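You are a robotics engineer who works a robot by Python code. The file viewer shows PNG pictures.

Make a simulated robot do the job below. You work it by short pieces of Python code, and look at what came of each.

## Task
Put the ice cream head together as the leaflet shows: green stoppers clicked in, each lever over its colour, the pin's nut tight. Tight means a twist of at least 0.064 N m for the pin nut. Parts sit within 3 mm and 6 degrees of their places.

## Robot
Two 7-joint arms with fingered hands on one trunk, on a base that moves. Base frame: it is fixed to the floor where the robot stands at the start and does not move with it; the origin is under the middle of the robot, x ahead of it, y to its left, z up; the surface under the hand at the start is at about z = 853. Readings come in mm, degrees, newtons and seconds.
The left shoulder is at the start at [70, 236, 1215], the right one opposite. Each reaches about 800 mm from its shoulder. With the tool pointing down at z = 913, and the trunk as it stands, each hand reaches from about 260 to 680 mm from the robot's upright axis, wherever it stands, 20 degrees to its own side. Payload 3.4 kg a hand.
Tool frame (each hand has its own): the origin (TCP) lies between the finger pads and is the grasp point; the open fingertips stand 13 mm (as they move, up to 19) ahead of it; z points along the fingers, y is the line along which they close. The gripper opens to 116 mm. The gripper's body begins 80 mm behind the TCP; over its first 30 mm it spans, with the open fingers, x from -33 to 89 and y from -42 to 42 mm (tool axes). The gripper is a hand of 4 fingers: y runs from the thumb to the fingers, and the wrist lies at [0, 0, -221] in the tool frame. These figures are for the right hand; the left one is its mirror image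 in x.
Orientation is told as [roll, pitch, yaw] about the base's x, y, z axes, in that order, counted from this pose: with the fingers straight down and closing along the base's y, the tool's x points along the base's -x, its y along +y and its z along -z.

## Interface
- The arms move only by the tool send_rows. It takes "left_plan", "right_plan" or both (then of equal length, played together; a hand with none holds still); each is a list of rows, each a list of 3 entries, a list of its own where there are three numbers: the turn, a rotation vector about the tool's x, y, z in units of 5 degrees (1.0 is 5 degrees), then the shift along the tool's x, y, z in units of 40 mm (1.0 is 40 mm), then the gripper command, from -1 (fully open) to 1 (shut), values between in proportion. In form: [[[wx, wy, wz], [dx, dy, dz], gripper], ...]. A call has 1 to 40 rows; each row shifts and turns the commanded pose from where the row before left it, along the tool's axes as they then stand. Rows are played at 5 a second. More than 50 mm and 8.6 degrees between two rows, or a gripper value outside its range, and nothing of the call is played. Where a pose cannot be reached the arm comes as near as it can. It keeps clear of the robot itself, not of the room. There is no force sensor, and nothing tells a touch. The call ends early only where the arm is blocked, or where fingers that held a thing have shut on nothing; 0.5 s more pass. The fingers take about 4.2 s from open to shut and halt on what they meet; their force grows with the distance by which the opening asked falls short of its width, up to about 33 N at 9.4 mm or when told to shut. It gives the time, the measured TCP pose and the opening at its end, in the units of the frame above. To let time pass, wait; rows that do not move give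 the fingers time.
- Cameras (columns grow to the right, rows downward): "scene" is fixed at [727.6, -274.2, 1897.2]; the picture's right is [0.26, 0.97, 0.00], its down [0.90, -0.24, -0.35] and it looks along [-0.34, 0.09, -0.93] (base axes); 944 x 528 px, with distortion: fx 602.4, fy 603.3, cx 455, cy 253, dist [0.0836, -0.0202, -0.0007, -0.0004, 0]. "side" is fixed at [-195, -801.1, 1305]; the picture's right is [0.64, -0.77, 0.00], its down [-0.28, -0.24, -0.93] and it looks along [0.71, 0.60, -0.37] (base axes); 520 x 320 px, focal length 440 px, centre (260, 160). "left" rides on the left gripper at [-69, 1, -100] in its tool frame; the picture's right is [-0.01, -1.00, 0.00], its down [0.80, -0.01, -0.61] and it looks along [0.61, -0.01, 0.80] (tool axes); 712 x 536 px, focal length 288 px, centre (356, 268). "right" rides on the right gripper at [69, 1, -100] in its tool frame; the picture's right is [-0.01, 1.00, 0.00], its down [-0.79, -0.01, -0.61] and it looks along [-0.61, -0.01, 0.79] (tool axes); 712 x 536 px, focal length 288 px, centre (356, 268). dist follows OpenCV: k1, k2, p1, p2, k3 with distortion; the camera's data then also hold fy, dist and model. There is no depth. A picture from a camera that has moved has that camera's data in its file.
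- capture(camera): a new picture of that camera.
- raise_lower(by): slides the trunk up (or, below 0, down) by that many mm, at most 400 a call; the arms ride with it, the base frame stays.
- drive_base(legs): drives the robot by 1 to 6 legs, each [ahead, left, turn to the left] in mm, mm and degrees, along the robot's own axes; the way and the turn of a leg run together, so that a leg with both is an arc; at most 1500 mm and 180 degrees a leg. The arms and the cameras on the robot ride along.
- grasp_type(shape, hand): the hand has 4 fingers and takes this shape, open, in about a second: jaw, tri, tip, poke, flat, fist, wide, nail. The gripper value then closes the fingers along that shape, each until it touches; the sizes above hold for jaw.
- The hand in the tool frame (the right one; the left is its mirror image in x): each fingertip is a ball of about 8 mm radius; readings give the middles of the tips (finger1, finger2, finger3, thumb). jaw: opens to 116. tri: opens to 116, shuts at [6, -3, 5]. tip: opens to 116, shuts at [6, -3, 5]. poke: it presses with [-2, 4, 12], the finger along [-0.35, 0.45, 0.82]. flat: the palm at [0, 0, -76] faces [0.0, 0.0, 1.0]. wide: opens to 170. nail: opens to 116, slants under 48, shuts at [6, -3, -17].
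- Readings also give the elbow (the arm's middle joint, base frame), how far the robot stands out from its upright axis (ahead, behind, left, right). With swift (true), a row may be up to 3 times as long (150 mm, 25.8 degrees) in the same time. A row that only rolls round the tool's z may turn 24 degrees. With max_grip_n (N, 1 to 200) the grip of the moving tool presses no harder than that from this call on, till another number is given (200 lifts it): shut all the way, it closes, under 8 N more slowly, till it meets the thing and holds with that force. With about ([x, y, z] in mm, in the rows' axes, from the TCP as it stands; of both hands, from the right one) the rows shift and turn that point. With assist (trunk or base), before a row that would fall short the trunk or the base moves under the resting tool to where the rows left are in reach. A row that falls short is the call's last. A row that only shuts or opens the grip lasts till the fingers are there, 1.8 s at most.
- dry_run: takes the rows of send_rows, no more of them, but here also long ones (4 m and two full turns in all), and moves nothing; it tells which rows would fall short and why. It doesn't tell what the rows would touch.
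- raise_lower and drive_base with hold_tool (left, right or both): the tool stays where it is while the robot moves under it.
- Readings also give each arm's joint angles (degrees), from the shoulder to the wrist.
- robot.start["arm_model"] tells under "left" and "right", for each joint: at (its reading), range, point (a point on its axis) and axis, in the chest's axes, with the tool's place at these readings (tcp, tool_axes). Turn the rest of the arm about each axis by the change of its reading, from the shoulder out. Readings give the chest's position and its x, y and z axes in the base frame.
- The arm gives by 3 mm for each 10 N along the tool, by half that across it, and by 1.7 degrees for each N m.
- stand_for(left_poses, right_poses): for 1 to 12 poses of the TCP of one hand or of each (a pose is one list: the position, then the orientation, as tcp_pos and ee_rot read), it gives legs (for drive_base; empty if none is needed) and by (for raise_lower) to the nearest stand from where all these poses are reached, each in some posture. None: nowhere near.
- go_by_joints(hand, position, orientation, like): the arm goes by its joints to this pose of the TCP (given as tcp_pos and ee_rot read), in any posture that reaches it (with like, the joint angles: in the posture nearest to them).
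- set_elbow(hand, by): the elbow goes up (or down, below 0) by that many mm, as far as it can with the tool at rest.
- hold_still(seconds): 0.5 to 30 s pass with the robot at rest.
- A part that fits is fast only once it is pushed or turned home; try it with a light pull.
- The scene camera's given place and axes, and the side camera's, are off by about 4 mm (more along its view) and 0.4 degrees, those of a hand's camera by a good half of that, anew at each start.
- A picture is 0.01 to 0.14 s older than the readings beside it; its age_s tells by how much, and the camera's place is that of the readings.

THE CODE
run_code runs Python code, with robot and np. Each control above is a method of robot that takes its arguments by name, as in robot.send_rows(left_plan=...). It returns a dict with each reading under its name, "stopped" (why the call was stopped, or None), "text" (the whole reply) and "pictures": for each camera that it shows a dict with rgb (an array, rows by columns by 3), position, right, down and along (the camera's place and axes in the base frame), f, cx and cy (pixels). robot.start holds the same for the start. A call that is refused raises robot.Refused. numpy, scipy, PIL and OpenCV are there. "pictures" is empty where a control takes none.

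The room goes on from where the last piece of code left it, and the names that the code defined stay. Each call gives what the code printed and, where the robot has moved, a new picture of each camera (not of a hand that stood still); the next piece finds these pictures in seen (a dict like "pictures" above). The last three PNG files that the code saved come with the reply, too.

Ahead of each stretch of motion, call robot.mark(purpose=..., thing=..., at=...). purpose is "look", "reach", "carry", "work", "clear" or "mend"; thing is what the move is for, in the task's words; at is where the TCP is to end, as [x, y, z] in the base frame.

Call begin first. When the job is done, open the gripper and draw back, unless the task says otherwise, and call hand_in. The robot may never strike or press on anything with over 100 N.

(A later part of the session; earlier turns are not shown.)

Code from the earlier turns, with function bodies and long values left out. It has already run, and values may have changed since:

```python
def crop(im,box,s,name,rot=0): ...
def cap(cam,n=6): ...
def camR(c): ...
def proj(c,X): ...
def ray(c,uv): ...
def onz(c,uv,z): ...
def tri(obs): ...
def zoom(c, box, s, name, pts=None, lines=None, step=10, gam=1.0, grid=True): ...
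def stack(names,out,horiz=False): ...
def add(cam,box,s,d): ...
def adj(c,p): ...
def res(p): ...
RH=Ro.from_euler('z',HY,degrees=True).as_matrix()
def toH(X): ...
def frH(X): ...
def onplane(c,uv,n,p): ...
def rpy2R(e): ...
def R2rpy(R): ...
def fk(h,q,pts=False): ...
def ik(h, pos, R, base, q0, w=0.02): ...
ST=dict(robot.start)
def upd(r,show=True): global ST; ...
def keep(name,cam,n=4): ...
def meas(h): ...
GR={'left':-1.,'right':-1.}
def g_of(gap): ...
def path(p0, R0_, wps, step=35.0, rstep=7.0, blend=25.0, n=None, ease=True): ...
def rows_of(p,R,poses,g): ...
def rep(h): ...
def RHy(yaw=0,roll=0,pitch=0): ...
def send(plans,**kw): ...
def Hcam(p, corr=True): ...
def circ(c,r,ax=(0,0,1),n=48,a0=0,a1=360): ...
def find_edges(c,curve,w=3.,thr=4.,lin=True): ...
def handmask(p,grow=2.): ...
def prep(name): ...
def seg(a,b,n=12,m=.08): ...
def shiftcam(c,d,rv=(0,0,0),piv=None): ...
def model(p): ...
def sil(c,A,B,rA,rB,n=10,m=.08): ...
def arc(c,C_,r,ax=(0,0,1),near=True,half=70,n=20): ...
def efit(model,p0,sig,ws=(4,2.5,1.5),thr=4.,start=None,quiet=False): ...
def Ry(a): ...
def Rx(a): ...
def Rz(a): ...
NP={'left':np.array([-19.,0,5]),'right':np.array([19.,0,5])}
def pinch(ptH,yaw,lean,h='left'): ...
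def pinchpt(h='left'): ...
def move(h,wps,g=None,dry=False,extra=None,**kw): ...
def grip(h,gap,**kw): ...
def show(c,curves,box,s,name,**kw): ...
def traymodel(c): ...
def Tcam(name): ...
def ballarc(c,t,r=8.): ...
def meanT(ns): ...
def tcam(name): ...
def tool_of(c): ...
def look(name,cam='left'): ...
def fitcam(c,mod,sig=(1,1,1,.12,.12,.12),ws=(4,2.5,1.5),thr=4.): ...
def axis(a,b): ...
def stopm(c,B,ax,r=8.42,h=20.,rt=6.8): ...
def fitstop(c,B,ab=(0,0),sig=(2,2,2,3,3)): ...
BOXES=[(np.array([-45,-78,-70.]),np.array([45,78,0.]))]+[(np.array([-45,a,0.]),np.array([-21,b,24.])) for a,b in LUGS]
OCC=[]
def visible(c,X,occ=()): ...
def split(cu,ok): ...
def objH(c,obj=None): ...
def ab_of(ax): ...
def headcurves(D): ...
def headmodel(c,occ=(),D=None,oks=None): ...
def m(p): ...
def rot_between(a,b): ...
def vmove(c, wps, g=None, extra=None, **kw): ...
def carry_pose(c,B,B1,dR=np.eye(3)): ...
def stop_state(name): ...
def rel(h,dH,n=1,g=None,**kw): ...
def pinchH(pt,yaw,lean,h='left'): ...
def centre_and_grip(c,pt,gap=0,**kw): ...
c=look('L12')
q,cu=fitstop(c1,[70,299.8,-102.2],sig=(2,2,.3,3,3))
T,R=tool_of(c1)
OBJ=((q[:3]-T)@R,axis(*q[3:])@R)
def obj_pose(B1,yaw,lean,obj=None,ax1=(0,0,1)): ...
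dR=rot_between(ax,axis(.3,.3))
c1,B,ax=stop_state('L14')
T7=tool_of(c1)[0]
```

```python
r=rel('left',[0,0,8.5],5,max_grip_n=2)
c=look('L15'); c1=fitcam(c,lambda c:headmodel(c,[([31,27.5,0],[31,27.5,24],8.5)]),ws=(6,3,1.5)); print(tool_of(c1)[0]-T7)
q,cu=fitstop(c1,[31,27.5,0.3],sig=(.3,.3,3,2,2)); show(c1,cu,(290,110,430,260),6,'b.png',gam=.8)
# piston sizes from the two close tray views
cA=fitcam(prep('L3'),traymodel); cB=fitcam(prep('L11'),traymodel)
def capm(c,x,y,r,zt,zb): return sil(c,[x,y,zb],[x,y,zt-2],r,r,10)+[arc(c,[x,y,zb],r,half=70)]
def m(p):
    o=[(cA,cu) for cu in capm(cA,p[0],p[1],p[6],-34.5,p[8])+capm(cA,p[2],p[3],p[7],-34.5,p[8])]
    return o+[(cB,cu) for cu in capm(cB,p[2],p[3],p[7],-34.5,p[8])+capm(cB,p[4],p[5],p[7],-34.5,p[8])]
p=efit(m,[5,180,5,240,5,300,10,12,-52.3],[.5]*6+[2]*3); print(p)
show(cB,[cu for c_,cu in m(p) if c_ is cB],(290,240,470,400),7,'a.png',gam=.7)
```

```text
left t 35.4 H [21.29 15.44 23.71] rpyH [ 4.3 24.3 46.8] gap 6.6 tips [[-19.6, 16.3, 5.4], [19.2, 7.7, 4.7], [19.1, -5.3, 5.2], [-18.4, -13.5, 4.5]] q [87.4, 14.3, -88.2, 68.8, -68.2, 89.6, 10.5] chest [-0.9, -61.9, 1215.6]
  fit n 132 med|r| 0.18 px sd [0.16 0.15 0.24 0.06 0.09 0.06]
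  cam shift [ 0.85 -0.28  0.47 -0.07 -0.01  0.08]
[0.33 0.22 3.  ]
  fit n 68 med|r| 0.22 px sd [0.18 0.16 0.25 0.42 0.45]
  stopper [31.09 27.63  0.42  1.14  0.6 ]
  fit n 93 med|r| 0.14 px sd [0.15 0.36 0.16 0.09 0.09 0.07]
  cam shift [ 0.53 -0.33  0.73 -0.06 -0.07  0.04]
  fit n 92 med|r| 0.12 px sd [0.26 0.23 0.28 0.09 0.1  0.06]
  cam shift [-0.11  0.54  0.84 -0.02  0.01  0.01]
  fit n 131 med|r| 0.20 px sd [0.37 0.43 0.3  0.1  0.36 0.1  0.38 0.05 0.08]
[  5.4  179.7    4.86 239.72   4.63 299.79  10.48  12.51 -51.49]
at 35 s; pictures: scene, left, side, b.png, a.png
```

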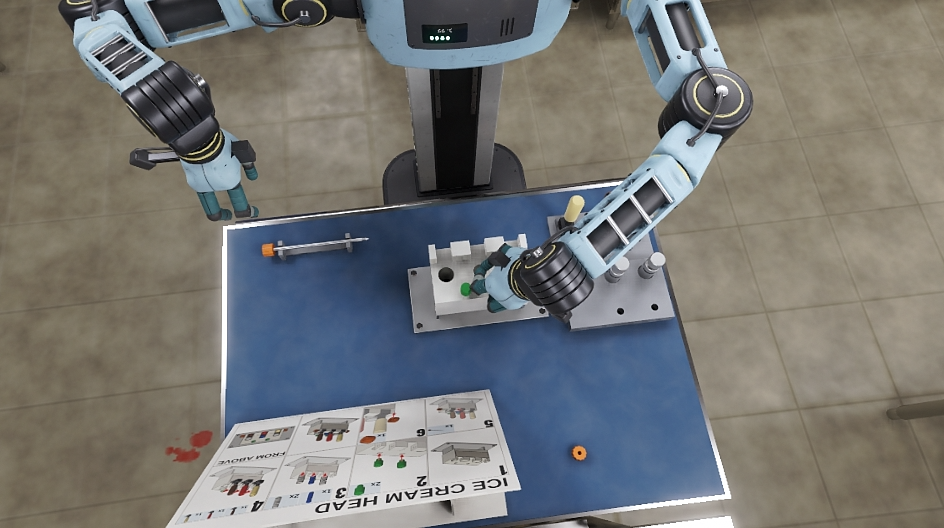

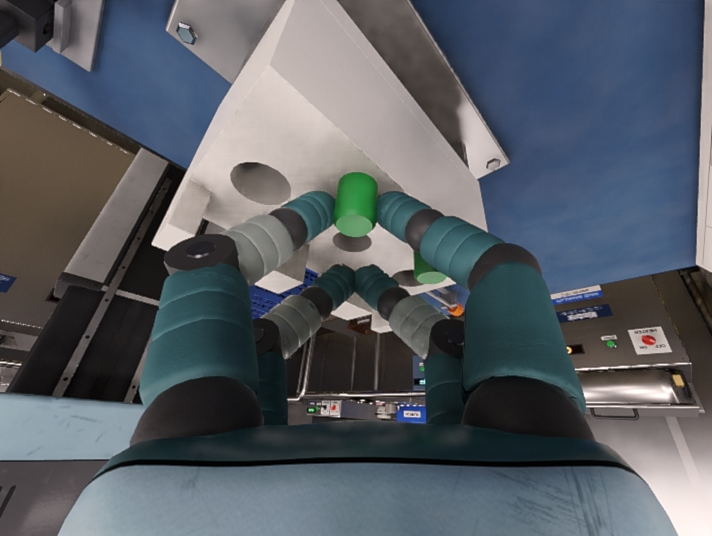

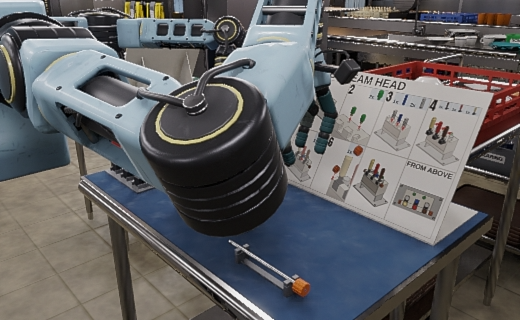

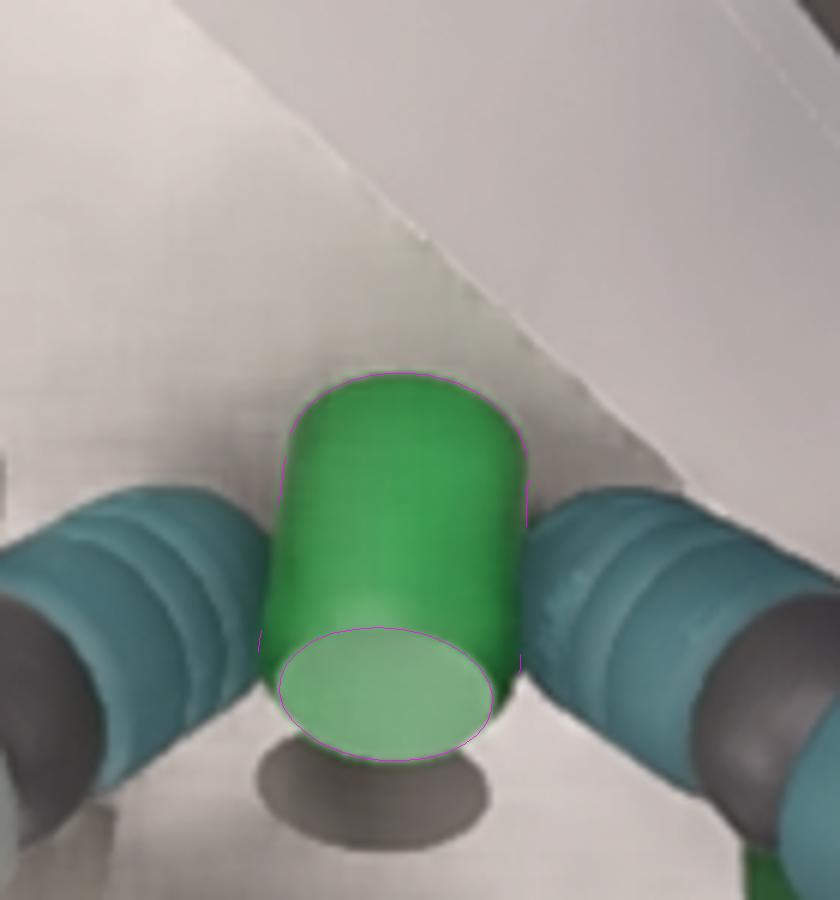

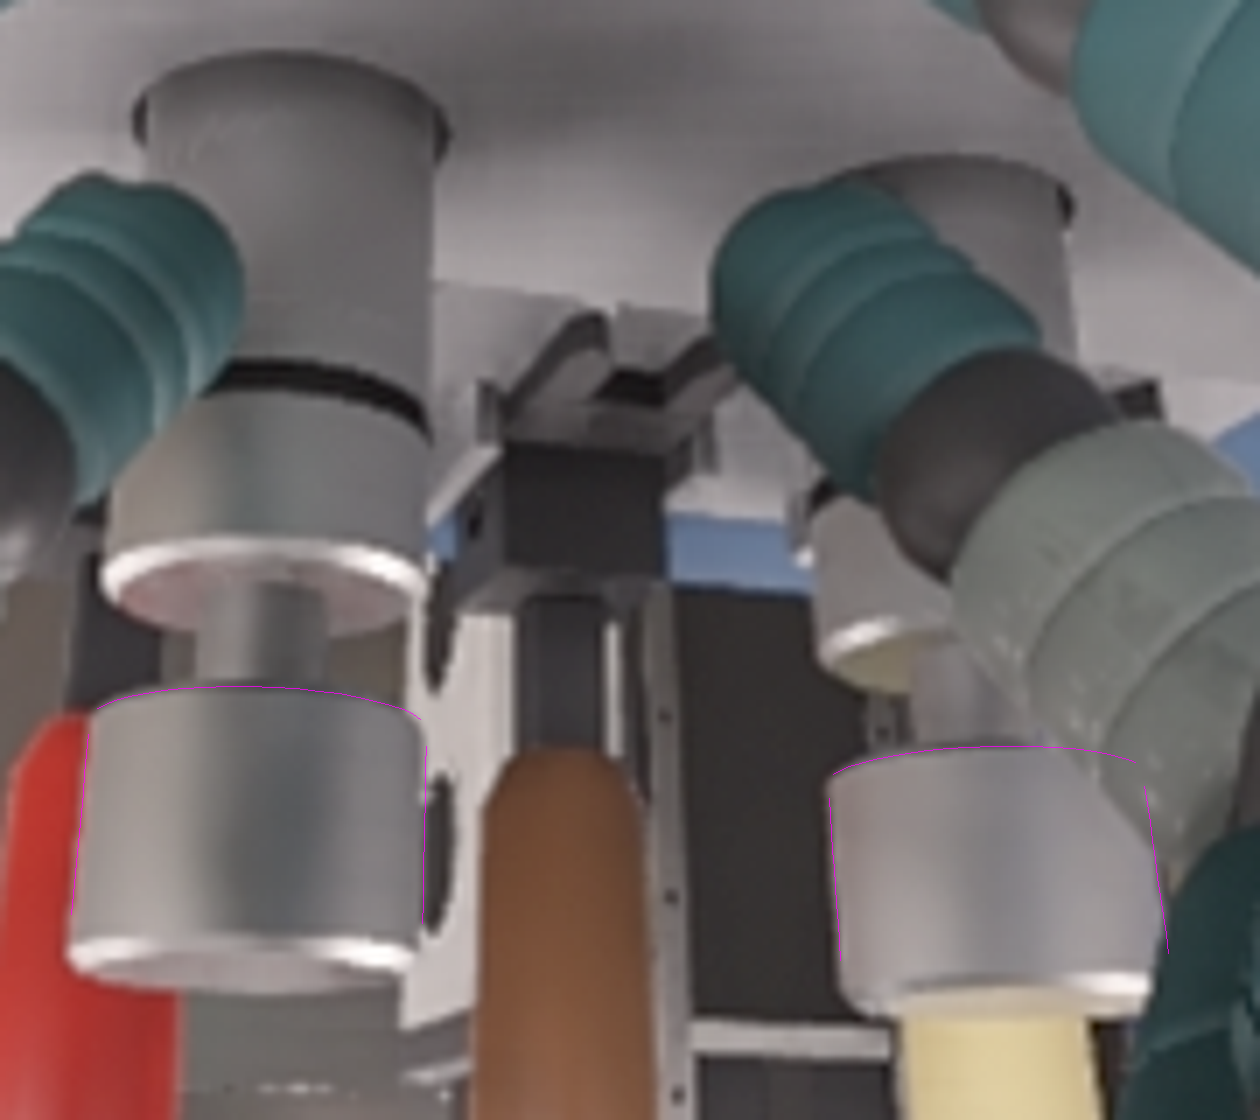

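```python
OCC.append(([31,27.5,0],[31,27.5,20],8.5))
def handballs(gn,gf,h='left'):
    out=[]; sx=-1 if h=='left' else 1
    for x,g in((19*sx,gn),(-19*sx,gf)):
        for s in(1,-1):
            a=g/2+8; t=np.array([x,s*a,5.]); kn=np.array([x,s*np.interp(a,[8,28,66],[44,53,62]),np.interp(a,[8,28,66],[-30,-37,-43])]); ba=np.array([x,s*28,-80.])
            for k in np.linspace(0,1,12): out.append([*(t+(kn-t)*k),8+4.5*k]); out.append([*(kn+(ba-kn)*k),14])
    for z in range(-105,-230,-20): out.append([0,0,z-15,45])
    for k in np.linspace(0,1,4): out.append([sx*(40+32*k),0,-108,18])
    return np.array(out)
def clear(T,R,gn,gf,cyls,boxes=None,h='left'):
    b=handballs(gn,gf,h); X=T+b[:,:3]@R.T; best=[]
    for lo,hi in (BOXES if boxes is None else boxes): best.append((np.linalg.norm(X-np.clip(X,lo,hi),axis=1)-b[:,3]).min())
    for A,B_,r_ in cyls:
        dr=np.maximum(np.linalg.norm(X[:,:2]-np.array(A)[:2],axis=1)-r_,0); dz=np.maximum(np.maximum(X[:,2]-B_[2],A[2]-X[:,2]),0)
        best.append((np.hypot(dr,dz)-b[:,3]).min())
    return round(min(best),1)
pis=lambda v,r=12.5:([0,v,0],[0,v,28],r)
for v,oth in((-55,[pis(0,10.5)]),(0,[]),(55,[pis(0,10.5)])):
    print(v)
    for lean in(25,30,35,40):
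        print(lean,[(yaw,float(min(clear(*pinchH([0,v,20],yaw,lean),25,0,OCC+oth),99)),float(clear(*pinchH([0,v,20],yaw,lean),32,32,OCC+oth))) for yaw in(0,15,30,45,60,75,90)])
for yaw,lean in((0,25),(15,25),(15,30),(30,30),(90,30)):
    print(yaw,lean,[ik('left',*pinch([0,-55,z],yaw,lean),(-3,-61,-8,1215),np.array(ST['left_joint angles'])) for z in(20,100)])
```

```text
-55
25 [(0, 4.6, 3.0), (15, 2.9, 1.4), (30, 2.2, 0.7), (45, -3.3, -5.0), (60, -6.7, -8.4), (75, -5.0, -5.5), (90, 0.6, 0.7)]
30 [(0, 4.6, 3.0), (15, 2.0, 0.6), (30, 2.6, 1.0), (45, -3.1, -4.9), (60, -6.6, -8.4), (75, -5.6, -6.0), (90, -0.3, -0.3)]
35 [(0, 4.7, 3.0), (15, 1.0, -0.3), (30, 2.3, 1.0), (45, -2.9, -4.7), (60, -6.8, -8.4), (75, -6.2, -6.6), (90, -1.3, -1.3)]
40 [(0, 4.8, 3.1), (15, 0.1, -1.2), (30, 0.7, 0.0), (45, -2.6, -4.6), (60, -7.0, -8.4), (75, -6.8, -7.1), (90, -2.2, -2.2)]
0
25 [(0, 4.9, 4.1), (15, 4.1, 4.1), (30, 1.8, 0.1), (45, -3.3, -5.0), (60, -6.7, -8.4), (75, -5.0, -5.5), (90, 0.6, 0.7)]
30 [(0, 7.7, 7.0), (15, 4.4, 4.0), (30, 1.3, -0.4), (45, -3.1, -4.9), (60, -6.6, -8.4), (75, -5.6, -6.0), (90, -0.3, -0.3)]
35 [(0, 9.1, 9.6), (15, 3.5, 3.1), (30, 0.6, -0.9), (45, -2.9, -4.7), (60, -6.8, -8.4), (75, -6.2, -6.6), (90, -1.3, -1.3)]
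40 [(0, 7.8, 8.3), (15, 2.7, 2.1), (30, -0.1, -1.4), (45, -2.6, -4.6), (60, -7.0, -8.4), (75, -6.8, -7.1), (90, -2.2, -2.2)]
55
25 [(0, 4.6, 3.0), (15, 4.1, 4.1), (30, 1.8, 0.1), (45, -3.3, -5.0), (60, -6.7, -8.4), (75, -5.0, -5.5), (90, 0.6, 0.7)]
30 [(0, 4.6, 3.0), (15, 4.4, 4.0), (30, 1.3, -0.4), (45, -3.1, -4.9), (60, -6.6, -8.4), (75, -5.6, -6.0), (90, -0.3, -0.3)]
35 [(0, 4.7, 3.0), (15, 3.5, 3.1), (30, 0.6, -0.9), (45, -2.9, -4.7), (60, -6.8, -8.4), (75, -6.2, -6.6), (90, -1.3, -1.3)]
40 [(0, 4.8, 3.1), (15, 2.7, 2.1), (30, -0.1, -1.4), (45, -2.6, -4.5), (60, -7.0, -8.4), (75, -6.8, -7.1), (90, -2.2, -2.2)]
0 25 [(array([ 88.84, -10.7 , -89.15,  46.  , -70.11, 103.4 , -30.54]), np.float64(0.021565944049617917)), (array([ 96.73, -12.34, -84.48,  42.43, -66.55, 111.04, -29.06]), np.float64(0.02571770463341322))]
15 25 [(array([ 88.02,  -4.8 , -87.82,  54.17, -68.66,  97.39, -14.11]), np.float64(0.011631772327946073)), (array([ 95.67,  -6.19, -83.22,  51.23, -64.62, 104.76, -11.93]), np.float64(0.013794148558265577))]
15 30 [(array([ 86.72,  -7.28, -86.68,  46.83, -66.41, 100.74, -17.92]), np.float64(0.01770557847948424)), (array([ 94.51,  -8.64, -82.28,  44.12, -62.65, 107.91, -15.09]), np.float64(0.020382554405648266))]
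30 30 [(array([ 85.86,   0.34, -85.83,  58.32, -65.58,  92.25,  -1.04]), np.float64(0.006702536013507667)), (array([ 93.41,  -0.8 , -81.51,  56.2 , -61.36,  99.11,   2.23]), np.float64(0.00801151634255341))]
90 30 [(array([ 85.65,  19.55, -87.38,  94.22, -85.34,  62.65,  72.77]), np.float64(0.01799326661444947)), (array([ 95.22,  18.92, -84.43,  92.69, -76.31,  68.16,  73.46]), np.float64(0.015680991796275152))]
at 35 s; pictures: none, as the robot has not moved
```

```python
robot.mark(purpose='clear',thing='second green stopper',at=pinch([31,27.5,45],45,25)[0].tolist())
r=grip('left',34)
robot.mark(purpose='reach',thing='blue piston',at=pinch([5,180,-42],0,25)[0].tolist())
c=look('L16'); c1=fitcam(c,headmodel,ws=(6,3,1.5))
q,cu=fitstop(c1,[31,27.5,0.3],sig=(.3,.3,3,2,2))
T,R=tool_of(c1)
r=vmove(c1,[(T+[0,0,35],R),pinchH([10,170,45],5,25),pinchH([6,179.7,0],0,25),pinchH([6,179.5,-42],0,25)],step=30,max_grip_n=200)
def traymodel(c):
    z=-102.4
    cu=[seg([90,150,z],[90,330,z],30,.03),seg([90,330,z],[-15,330,z],20),seg([90,150,z],[-15,150,z],20),seg([-130,150,-121.2],[-130,330,-121.2],20)]
    if c['position'][0]>110: cu+=[seg([90,150,-124.4],[90,330,-124.4],30)]
    cu+=[circ([70,v,z],TH,n=24) for v in(239.9,299.9)]
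    return cu
TH=5.6
c=look('L17'); c1=fitcam(c,lambda c:traymodel(c)+headmodel(c),ws=(6,3,1.5))
T,R=tool_of(c1); print('pinch',T+R@NP['left'])
show(c1,traymodel(c1)+headmodel(c1),(0,0,712,420),2,'a.png')
zoom(c1,(310,105,410,250),9,'b.png',gam=.8)
```

```text
left t 36.5 H [22.01 16.04 25.31] rpyH [ 4.3 24.3 46.8] gap 32.3 tips [[-19.3, 26.0, 4.4], [18.3, 25.5, 5.1], [19.2, -25.1, 5.4], [-18.5, -25.3, 4.5]] q [87.5, 14.4, -88.1, 68.9, -68.2, 89.6, 10.6] chest [-0.9, -62.0, 1215.6]
  fit n 159 med|r| 0.17 px sd [0.15 0.14 0.23 0.06 0.09 0.05]
  cam shift [ 0.26 -0.25  0.08 -0.04 -0.01  0.04]
  fit n 68 med|r| 0.18 px sd [0.17 0.16 0.26 0.42 0.41]
  stopper [31.06 27.66  0.42  0.85  0.64]
left t 39.9 H [ -7.56 179.64 -29.09] rpyH [ 0.2 25.1 -0. ] gap 32.6 tips [[-18.7, 24.7, 5.6], [18.3, 25.5, 5.1], [19.2, -25.1, 5.4], [-18.5, -25.3, 4.5]] q [82.8, 33.4, -91.2, 82.0, -76.4, 100.5, -40.0] chest [-2.0, -61.8, 1214.4]
  fit n 81 med|r| 0.35 px sd [0.24 0.21 0.16 0.04 0.08 0.1 ]
  cam shift [ 1.27  0.49  0.98 -0.16 -0.1   0.06]
pinch [  7.2  179.42 -42.07]
at 40 s; pictures: scene, left, side, a.png, b.png
```

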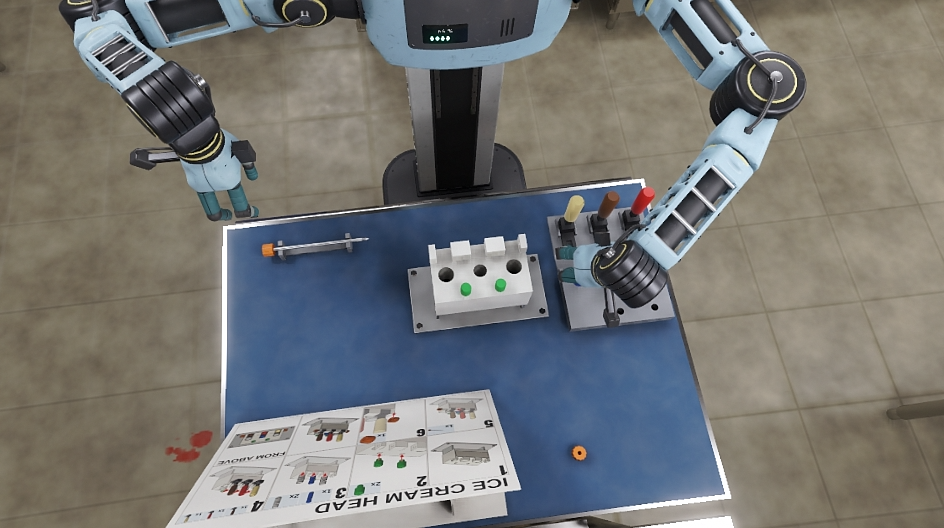

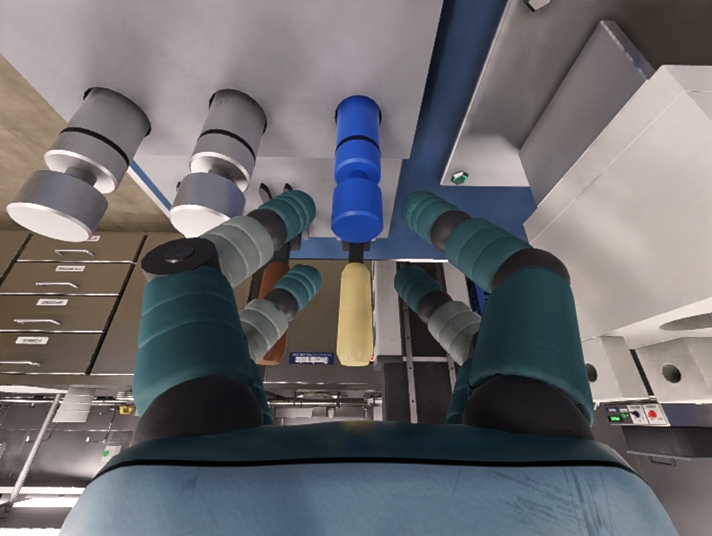

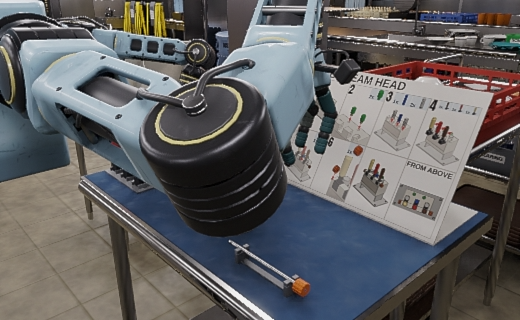

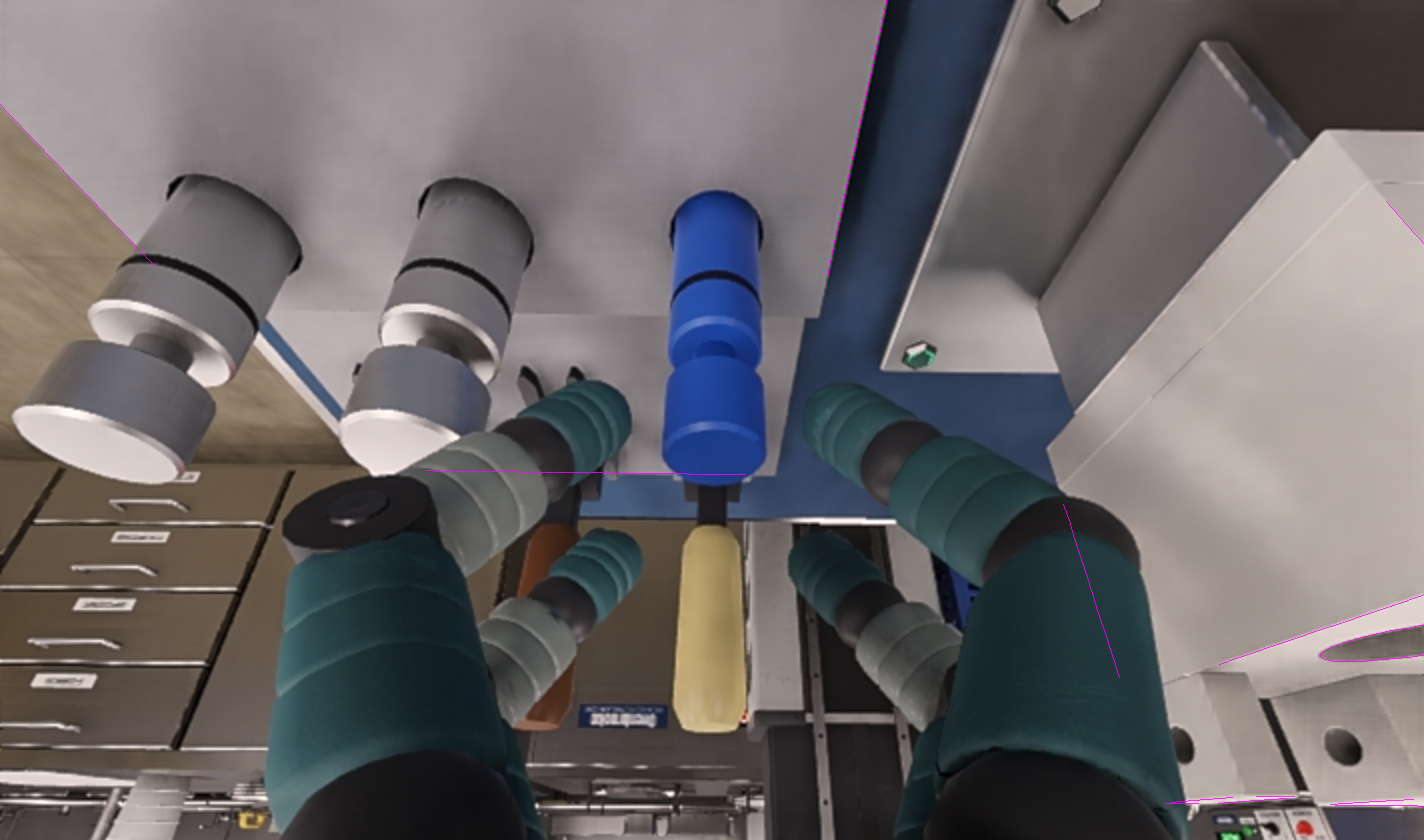

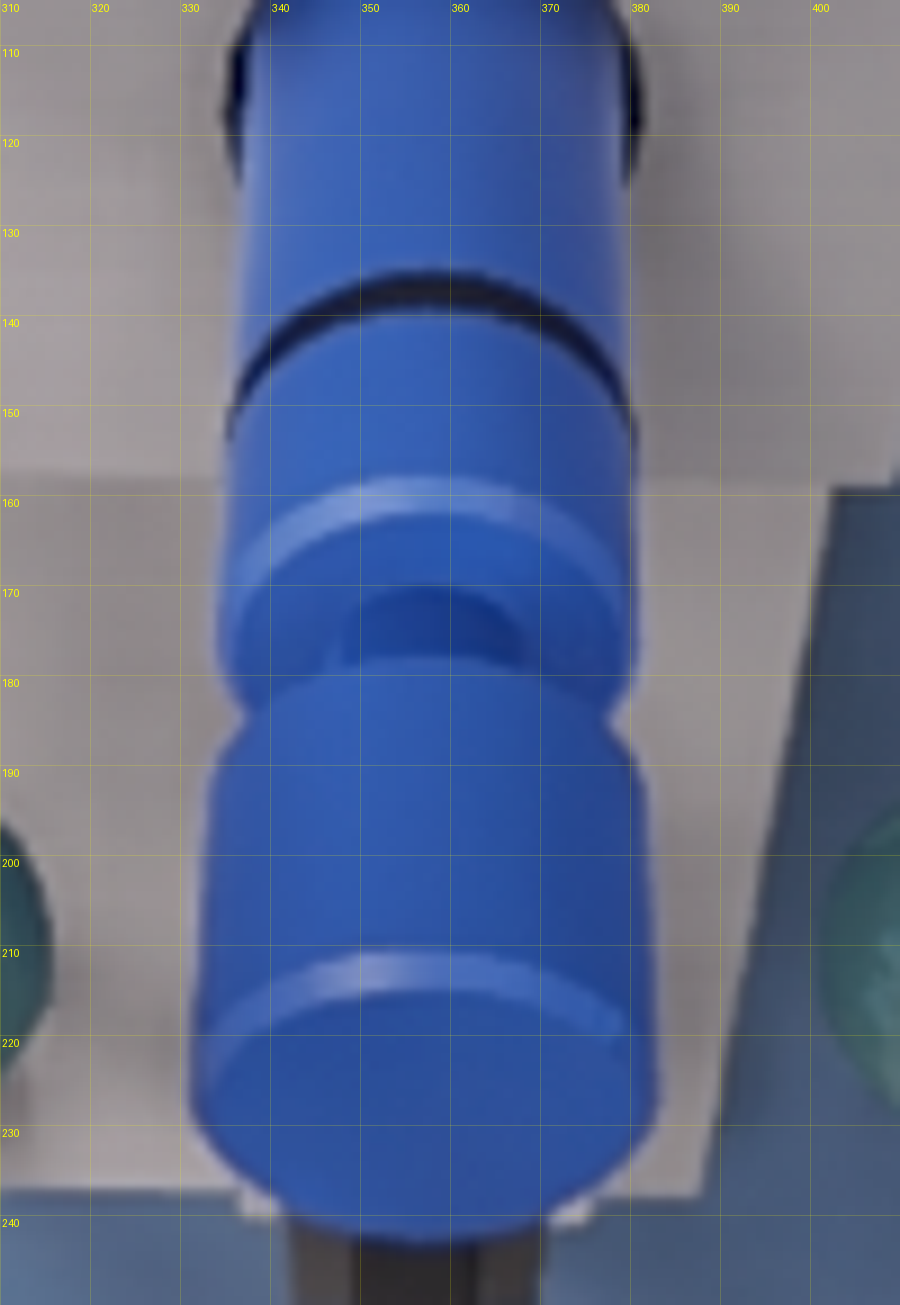

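```python
for nm,row in dict(ring0=134.8,ring1=139.2,sh0=158,capb=177.8,capt0=210.8).items(): print(nm,onplane(c1,(357.5,row),np.array([1.,0,0]),np.array([5+10.4,0,0])))
PD=dict(cb=17.,r0=39.5,r1=42.3,ch=1.2,sh=28.)
def pism(c,Tp,ax,r,D=None,low=64,held=False):
    D=D or PD; Tp=np.array(Tp,float); ax=np.array(ax,float); at=lambda d:Tp-d*ax
    cu=sil(c,at(low),at(D['r1']+1),r,r,14)+sil(c,at(D['r0']-1),at(D['sh']+1),r,r,6)+[arc(c,at(D[k]),r,ax,half=60) for k in('r0','r1','cb')]+[arc(c,at(0),r-D['ch'],ax,near=False,half=55)]
    if not held: cu+=sil(c,at(D['cb']),at(2),r,r,8)
    return cu
ks=list(PD); base=traymodel(c)+headmodel(c)
def m(p):
    c2=shiftcam(c,p[:3],p[3:6]); D=dict(zip(ks,p[9:]))
    return [(c2,x) for x in base+pism(c2,[5,179.8,p[8]],[0,0,1],p[6],D)+pism(c2,[5,239.8,p[8]],[0,0,1],p[7],D)+pism(c2,[5,299.8,p[8]],[0,0,1],p[7],D)]
p0=[0]*6+[10.4,12.4,-34.5]+[PD[k] for k in ks]
p=efit(m,p0,[1,1,1,.15,.15,.15]+[1]*8,ws=(2,1.5,1.2),start=[1.2,.5,1,-.15,-.1,.05]+p0[6:]); print(p)
c2=shiftcam(c,p[:3],p[3:6]); T,R=tool_of(c2); print('pinch',T+R@NP['left'])
show(c2,[x for _,x in m(p)],(0,70,420,260),3.6,'a.png')
```

```text
ring0 [ 15.4  180.4  -76.21]
ring1 [ 15.4  180.38 -73.42]
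sh0 [ 15.4  180.32 -62.13]
capb [ 15.4  180.25 -51.24]
capt0 [ 15.4  180.16 -35.05]
  fit n 460 med|r| 0.17 px sd [0.12 0.1  0.13 0.03 0.07 0.03 0.04 0.03 0.24 0.22 0.21 0.22 0.36 1.  ]
[  1.3   -0.05   0.97  -0.1   -0.06  -0.01  10.23  12.3  -33.92  17.32  39.48  42.13   0.97  28.  ]
pinch [  7.17 179.08 -42.01]
at 40 s; pictures: a.png
```

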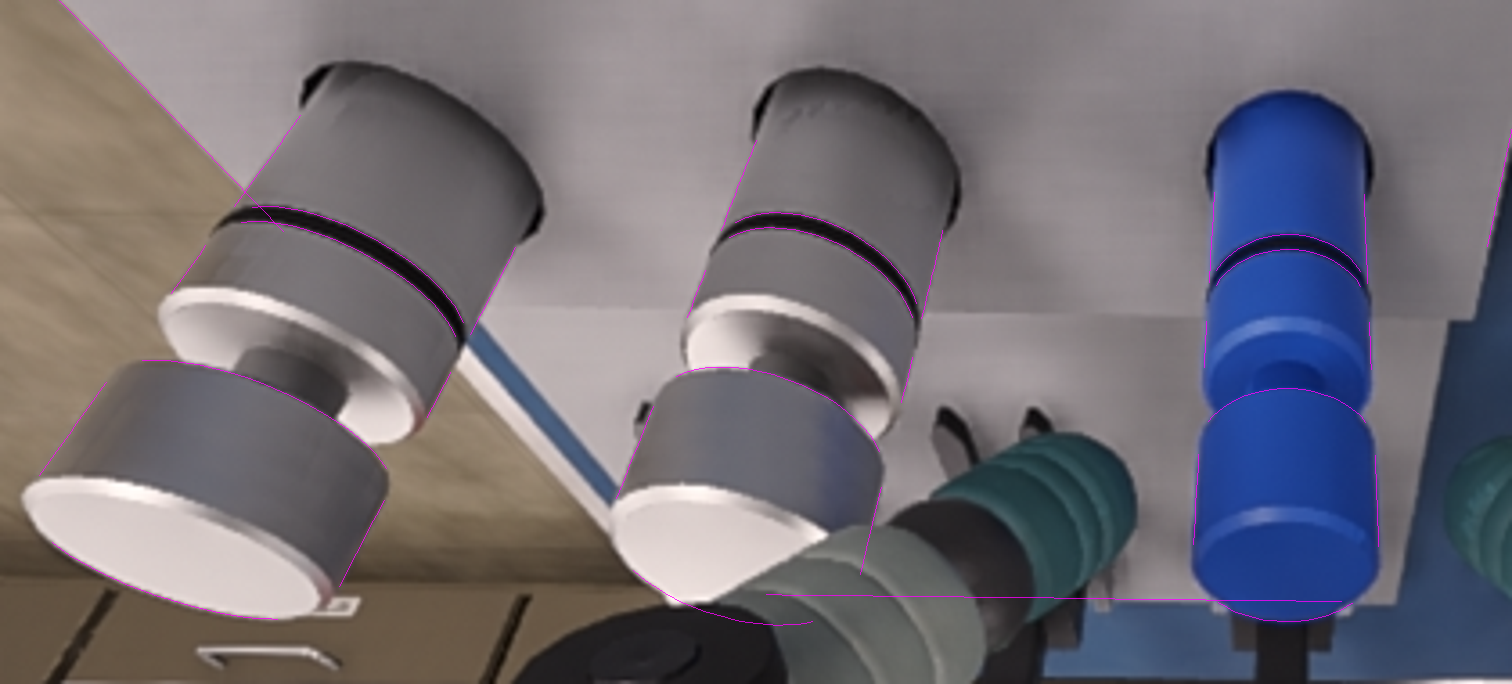

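```python
PD.update(cb=17.3,r0=39.5,r1=42.13,ch=1.0); RB,RG=10.25,12.3
NP['left']=np.array([-19.,0.8,5])
r=centre_and_grip(c2,[5,179.8,-42])
def fitpis(c,Tp,r_,ab=(0,0),sig=(2,2,.3,3,3),low=64,ws=(4,2.5,1.5)):
    m=lambda p:[(c,cu) for cu in pism(c,p[:3]+8*axis(*p[3:]),axis(*p[3:]),r_,low=low,held=True)]
    q=efit(m,list(np.array(Tp)-8*axis(*ab))+list(ab),sig,ws=ws); ax=axis(*q[3:]); Tp=q[:3]+8*ax
    print('  piston top',Tp,'tilt',q[3:],'bottom',Tp-87*ax); return Tp,ax,[cu for _,cu in m(q)]
def traycam(name,rest):
    c=look(name)
    return fitcam(c,lambda c:traymodel(c)+headmodel(c)+sum([pism(c,[5,v,-33.92],[0,0,1],RG) for v in rest],[]),ws=(5,3,1.5))
c1=traycam('L18',[239.8,299.8]); Tp,ax,cu=fitpis(c1,[5,179.8,-33.9],RB)
T,R=tool_of(c1); OBJ=((Tp-T)@R,ax@R); print(OBJ,T+R@NP['left'])
show(c1,cu,(290,80,430,260),6,'b.png',gam=.8)
```

```text
left t 42.2 H [ -9.93 180.73 -29.39] rpyH [ 0.3 25.   0.1] gap 11.0 tips [[-18.7, 15.7, 4.0], [18.7, 4.2, 3.9], [18.8, -5.0, 4.3], [-18.2, -12.9, 2.6]] q [82.8, 33.8, -91.2, 82.9, -76.4, 100.4, -39.5] chest [-1.9, -61.7, 1214.4]
  fit n 320 med|r| 0.16 px sd [0.11 0.12 0.11 0.02 0.06 0.04]
  cam shift [ 0.4  -0.78 -0.5  -0.04 -0.08  0.09]
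  fit n 119 med|r| 0.18 px sd [0.25 0.1  0.22 0.28 0.17]
  piston top [  5.21 181.4  -33.27] tilt [-0.49  2.36] bottom [   5.96  177.82 -120.19]
(array([-15.59,   2.07,  -3.01]), array([ 0.43,  0.04, -0.9 ])) [  4.91 180.16 -41.97]
at 42 s; pictures: scene, left, side, b.png
```

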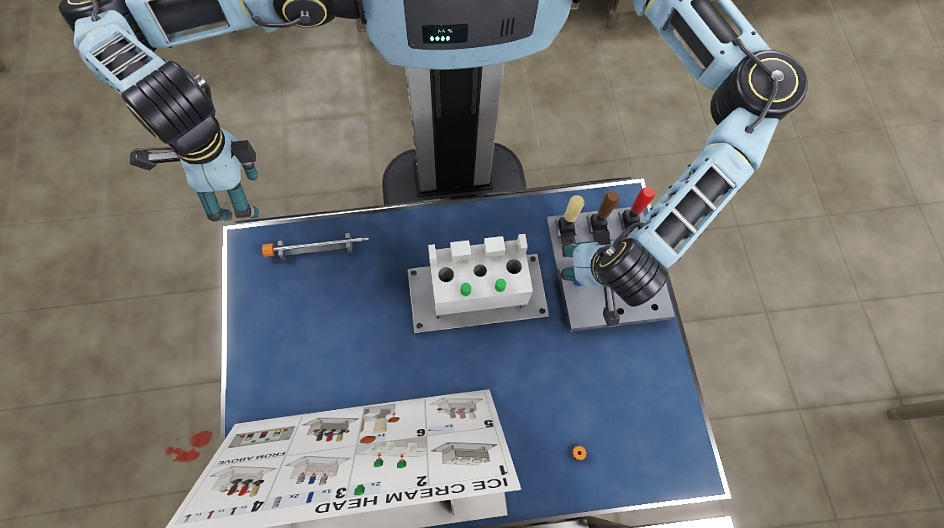

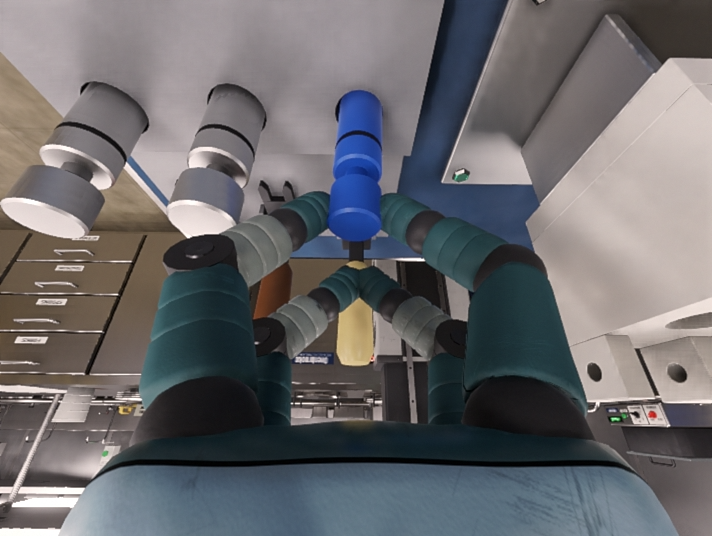

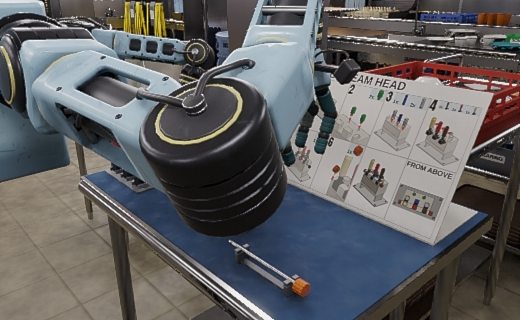

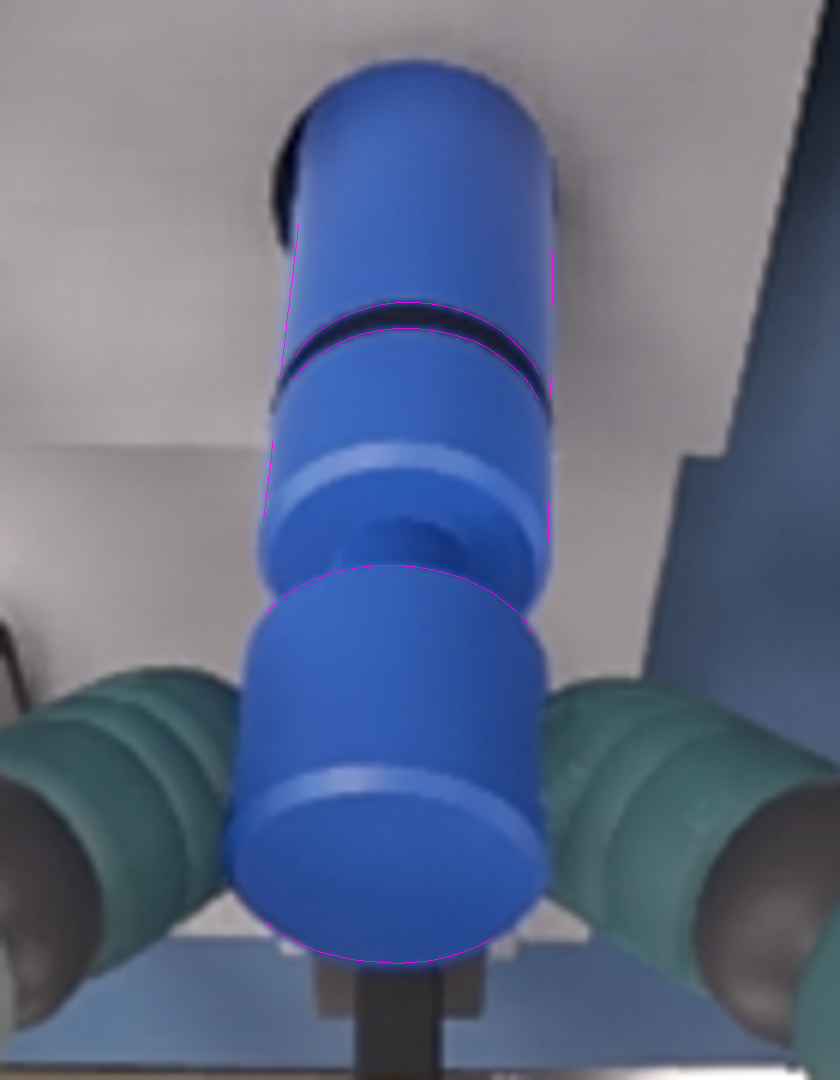

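```python
robot.mark(purpose='carry',thing='blue piston',at=pinch([0,0,20],0,25)[0].tolist())
def pis_state(name,r_,low=80,update=True):
    global OBJ
    c=look(name); Tp,ax=objH(c)
    c1=fitcam(c,lambda c:headmodel(c,[(Tp-87*ax,Tp,r_+1.5)])+platemodel(c),ws=(6,3,1.5))
    Tp,ax=objH(c1); print('  pred',Tp,ab_of(ax))
    Tp,ax,cu=fitpis(c1,Tp,r_,ab_of(ax),sig=(.3,.6,.3,3,3),low=low,ws=(6,4,2.5,1.5))
    if update: T,R=tool_of(c1); OBJ=((Tp-T)@R,ax@R)
    show(c1,cu+headmodel(c1),(290,50,430,260),6,'b.png',gam=.8)
    return c1,Tp,ax
def platemodel(c):
    out=[]
    for x in [seg([60,-119.5,-120.8],[60,119.5,-120.8],16),seg([-60,119.5,-120.8],[60,119.5,-120.8],8),seg([-60,-119.5,-120.8],[60,-119.5,-120.8],8)][:0]: out+=split(x,visible(c,x))
    return out
r=vmove(c1,[(T+35*ax,R),obj_pose([3,150,115],0,25),obj_pose([0,15,122],0,25),obj_pose([0,1,87+10],0,25)],step=30,blend=20)
c1,Tp,ax=pis_state('L19',RB)
```

```text
left t 46.4 H [-16.26  -0.81 100.01] rpyH [ 2.5 25.4  0.9] gap 9.8 tips [[-18.7, 15.7, 4.0], [18.7, 4.2, 3.9], [18.7, -5.9, 4.5], [-18.6, -14.5, 4.2]] q [103.2, -0.2, -98.6, 57.9, -53.7, 105.0, -29.6] chest [-1.3, -62.2, 1214.5]
  fit n 234 med|r| 0.13 px sd [0.26 0.32 0.19 0.08 0.09 0.06]
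  cam shift [ 0.96 -0.13  0.35 -0.05  0.01  0.04]
  pred [-0.29  0.88 97.03] [-0.08  0.18]
  fit n 118 med|r| 0.16 px sd [0.2  0.09 0.15 0.27 0.15]
  piston top [ 0.1  -0.32 97.13] tilt [-0.16 -2.35] bottom [ 0.35  3.24 10.2 ]
at 46 s; pictures: scene, left, side, b.png
```

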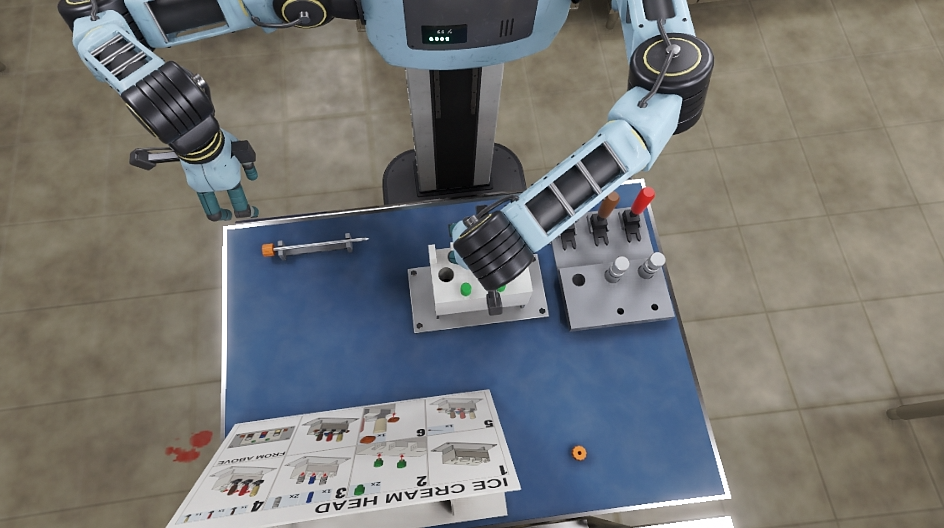

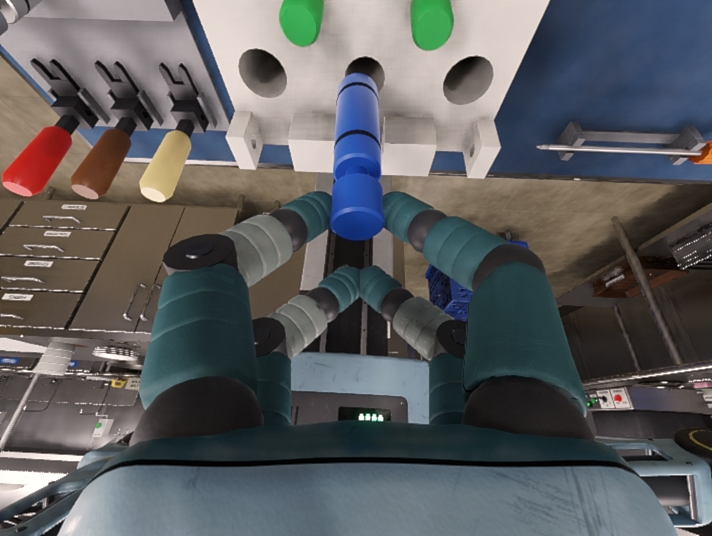

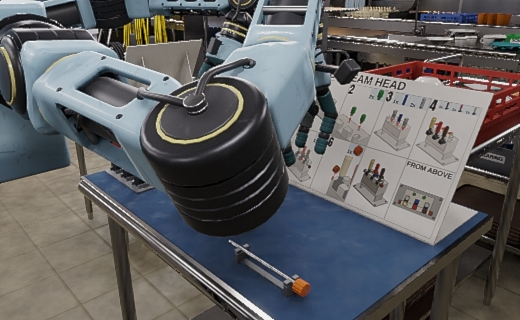

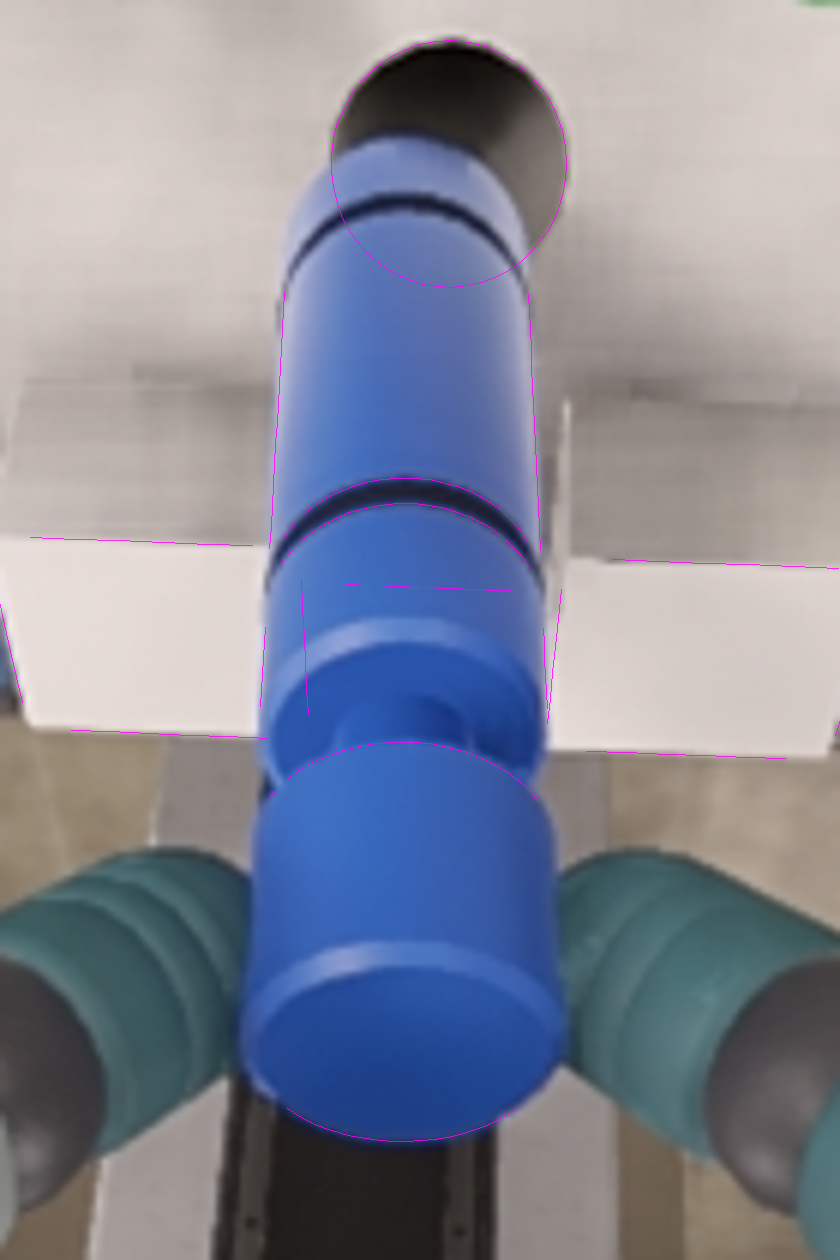

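```python
r=vmove(c1,[carry_pose(c1,Tp,[0,0,87+2.5],rot_between(ax,[0,0,1]))],step=6)
c1,Tp,ax=pis_state('L20',RB)
```

```text
left t 47.5 H [-16.44   1.28  93.51] rpyH [ 0.1 25.4 -0.2] gap 9.8 tips [[-18.7, 15.7, 4.0], [18.7, 4.2, 3.9], [18.7, -5.9, 4.5], [-18.6, -14.5, 4.2]] q [102.2, 2.2, -98.1, 60.9, -53.8, 102.5, -29.9] chest [-1.3, -62.3, 1214.5]
  fit n 214 med|r| 0.14 px sd [0.24 0.33 0.18 0.08 0.09 0.06]
  cam shift [ 0.69 -0.75  0.27 -0.04  0.04 -0.01]
  pred [-0.62  0.5  89.27] [-0.18  0.04]
  fit n 119 med|r| 0.16 px sd [0.19 0.09 0.15 0.26 0.16]
  piston top [-0.39  0.53 89.37] tilt [0.11 0.04] bottom [-0.56  0.47  2.37]
at 47 s; pictures: scene, left, side, b.png
```

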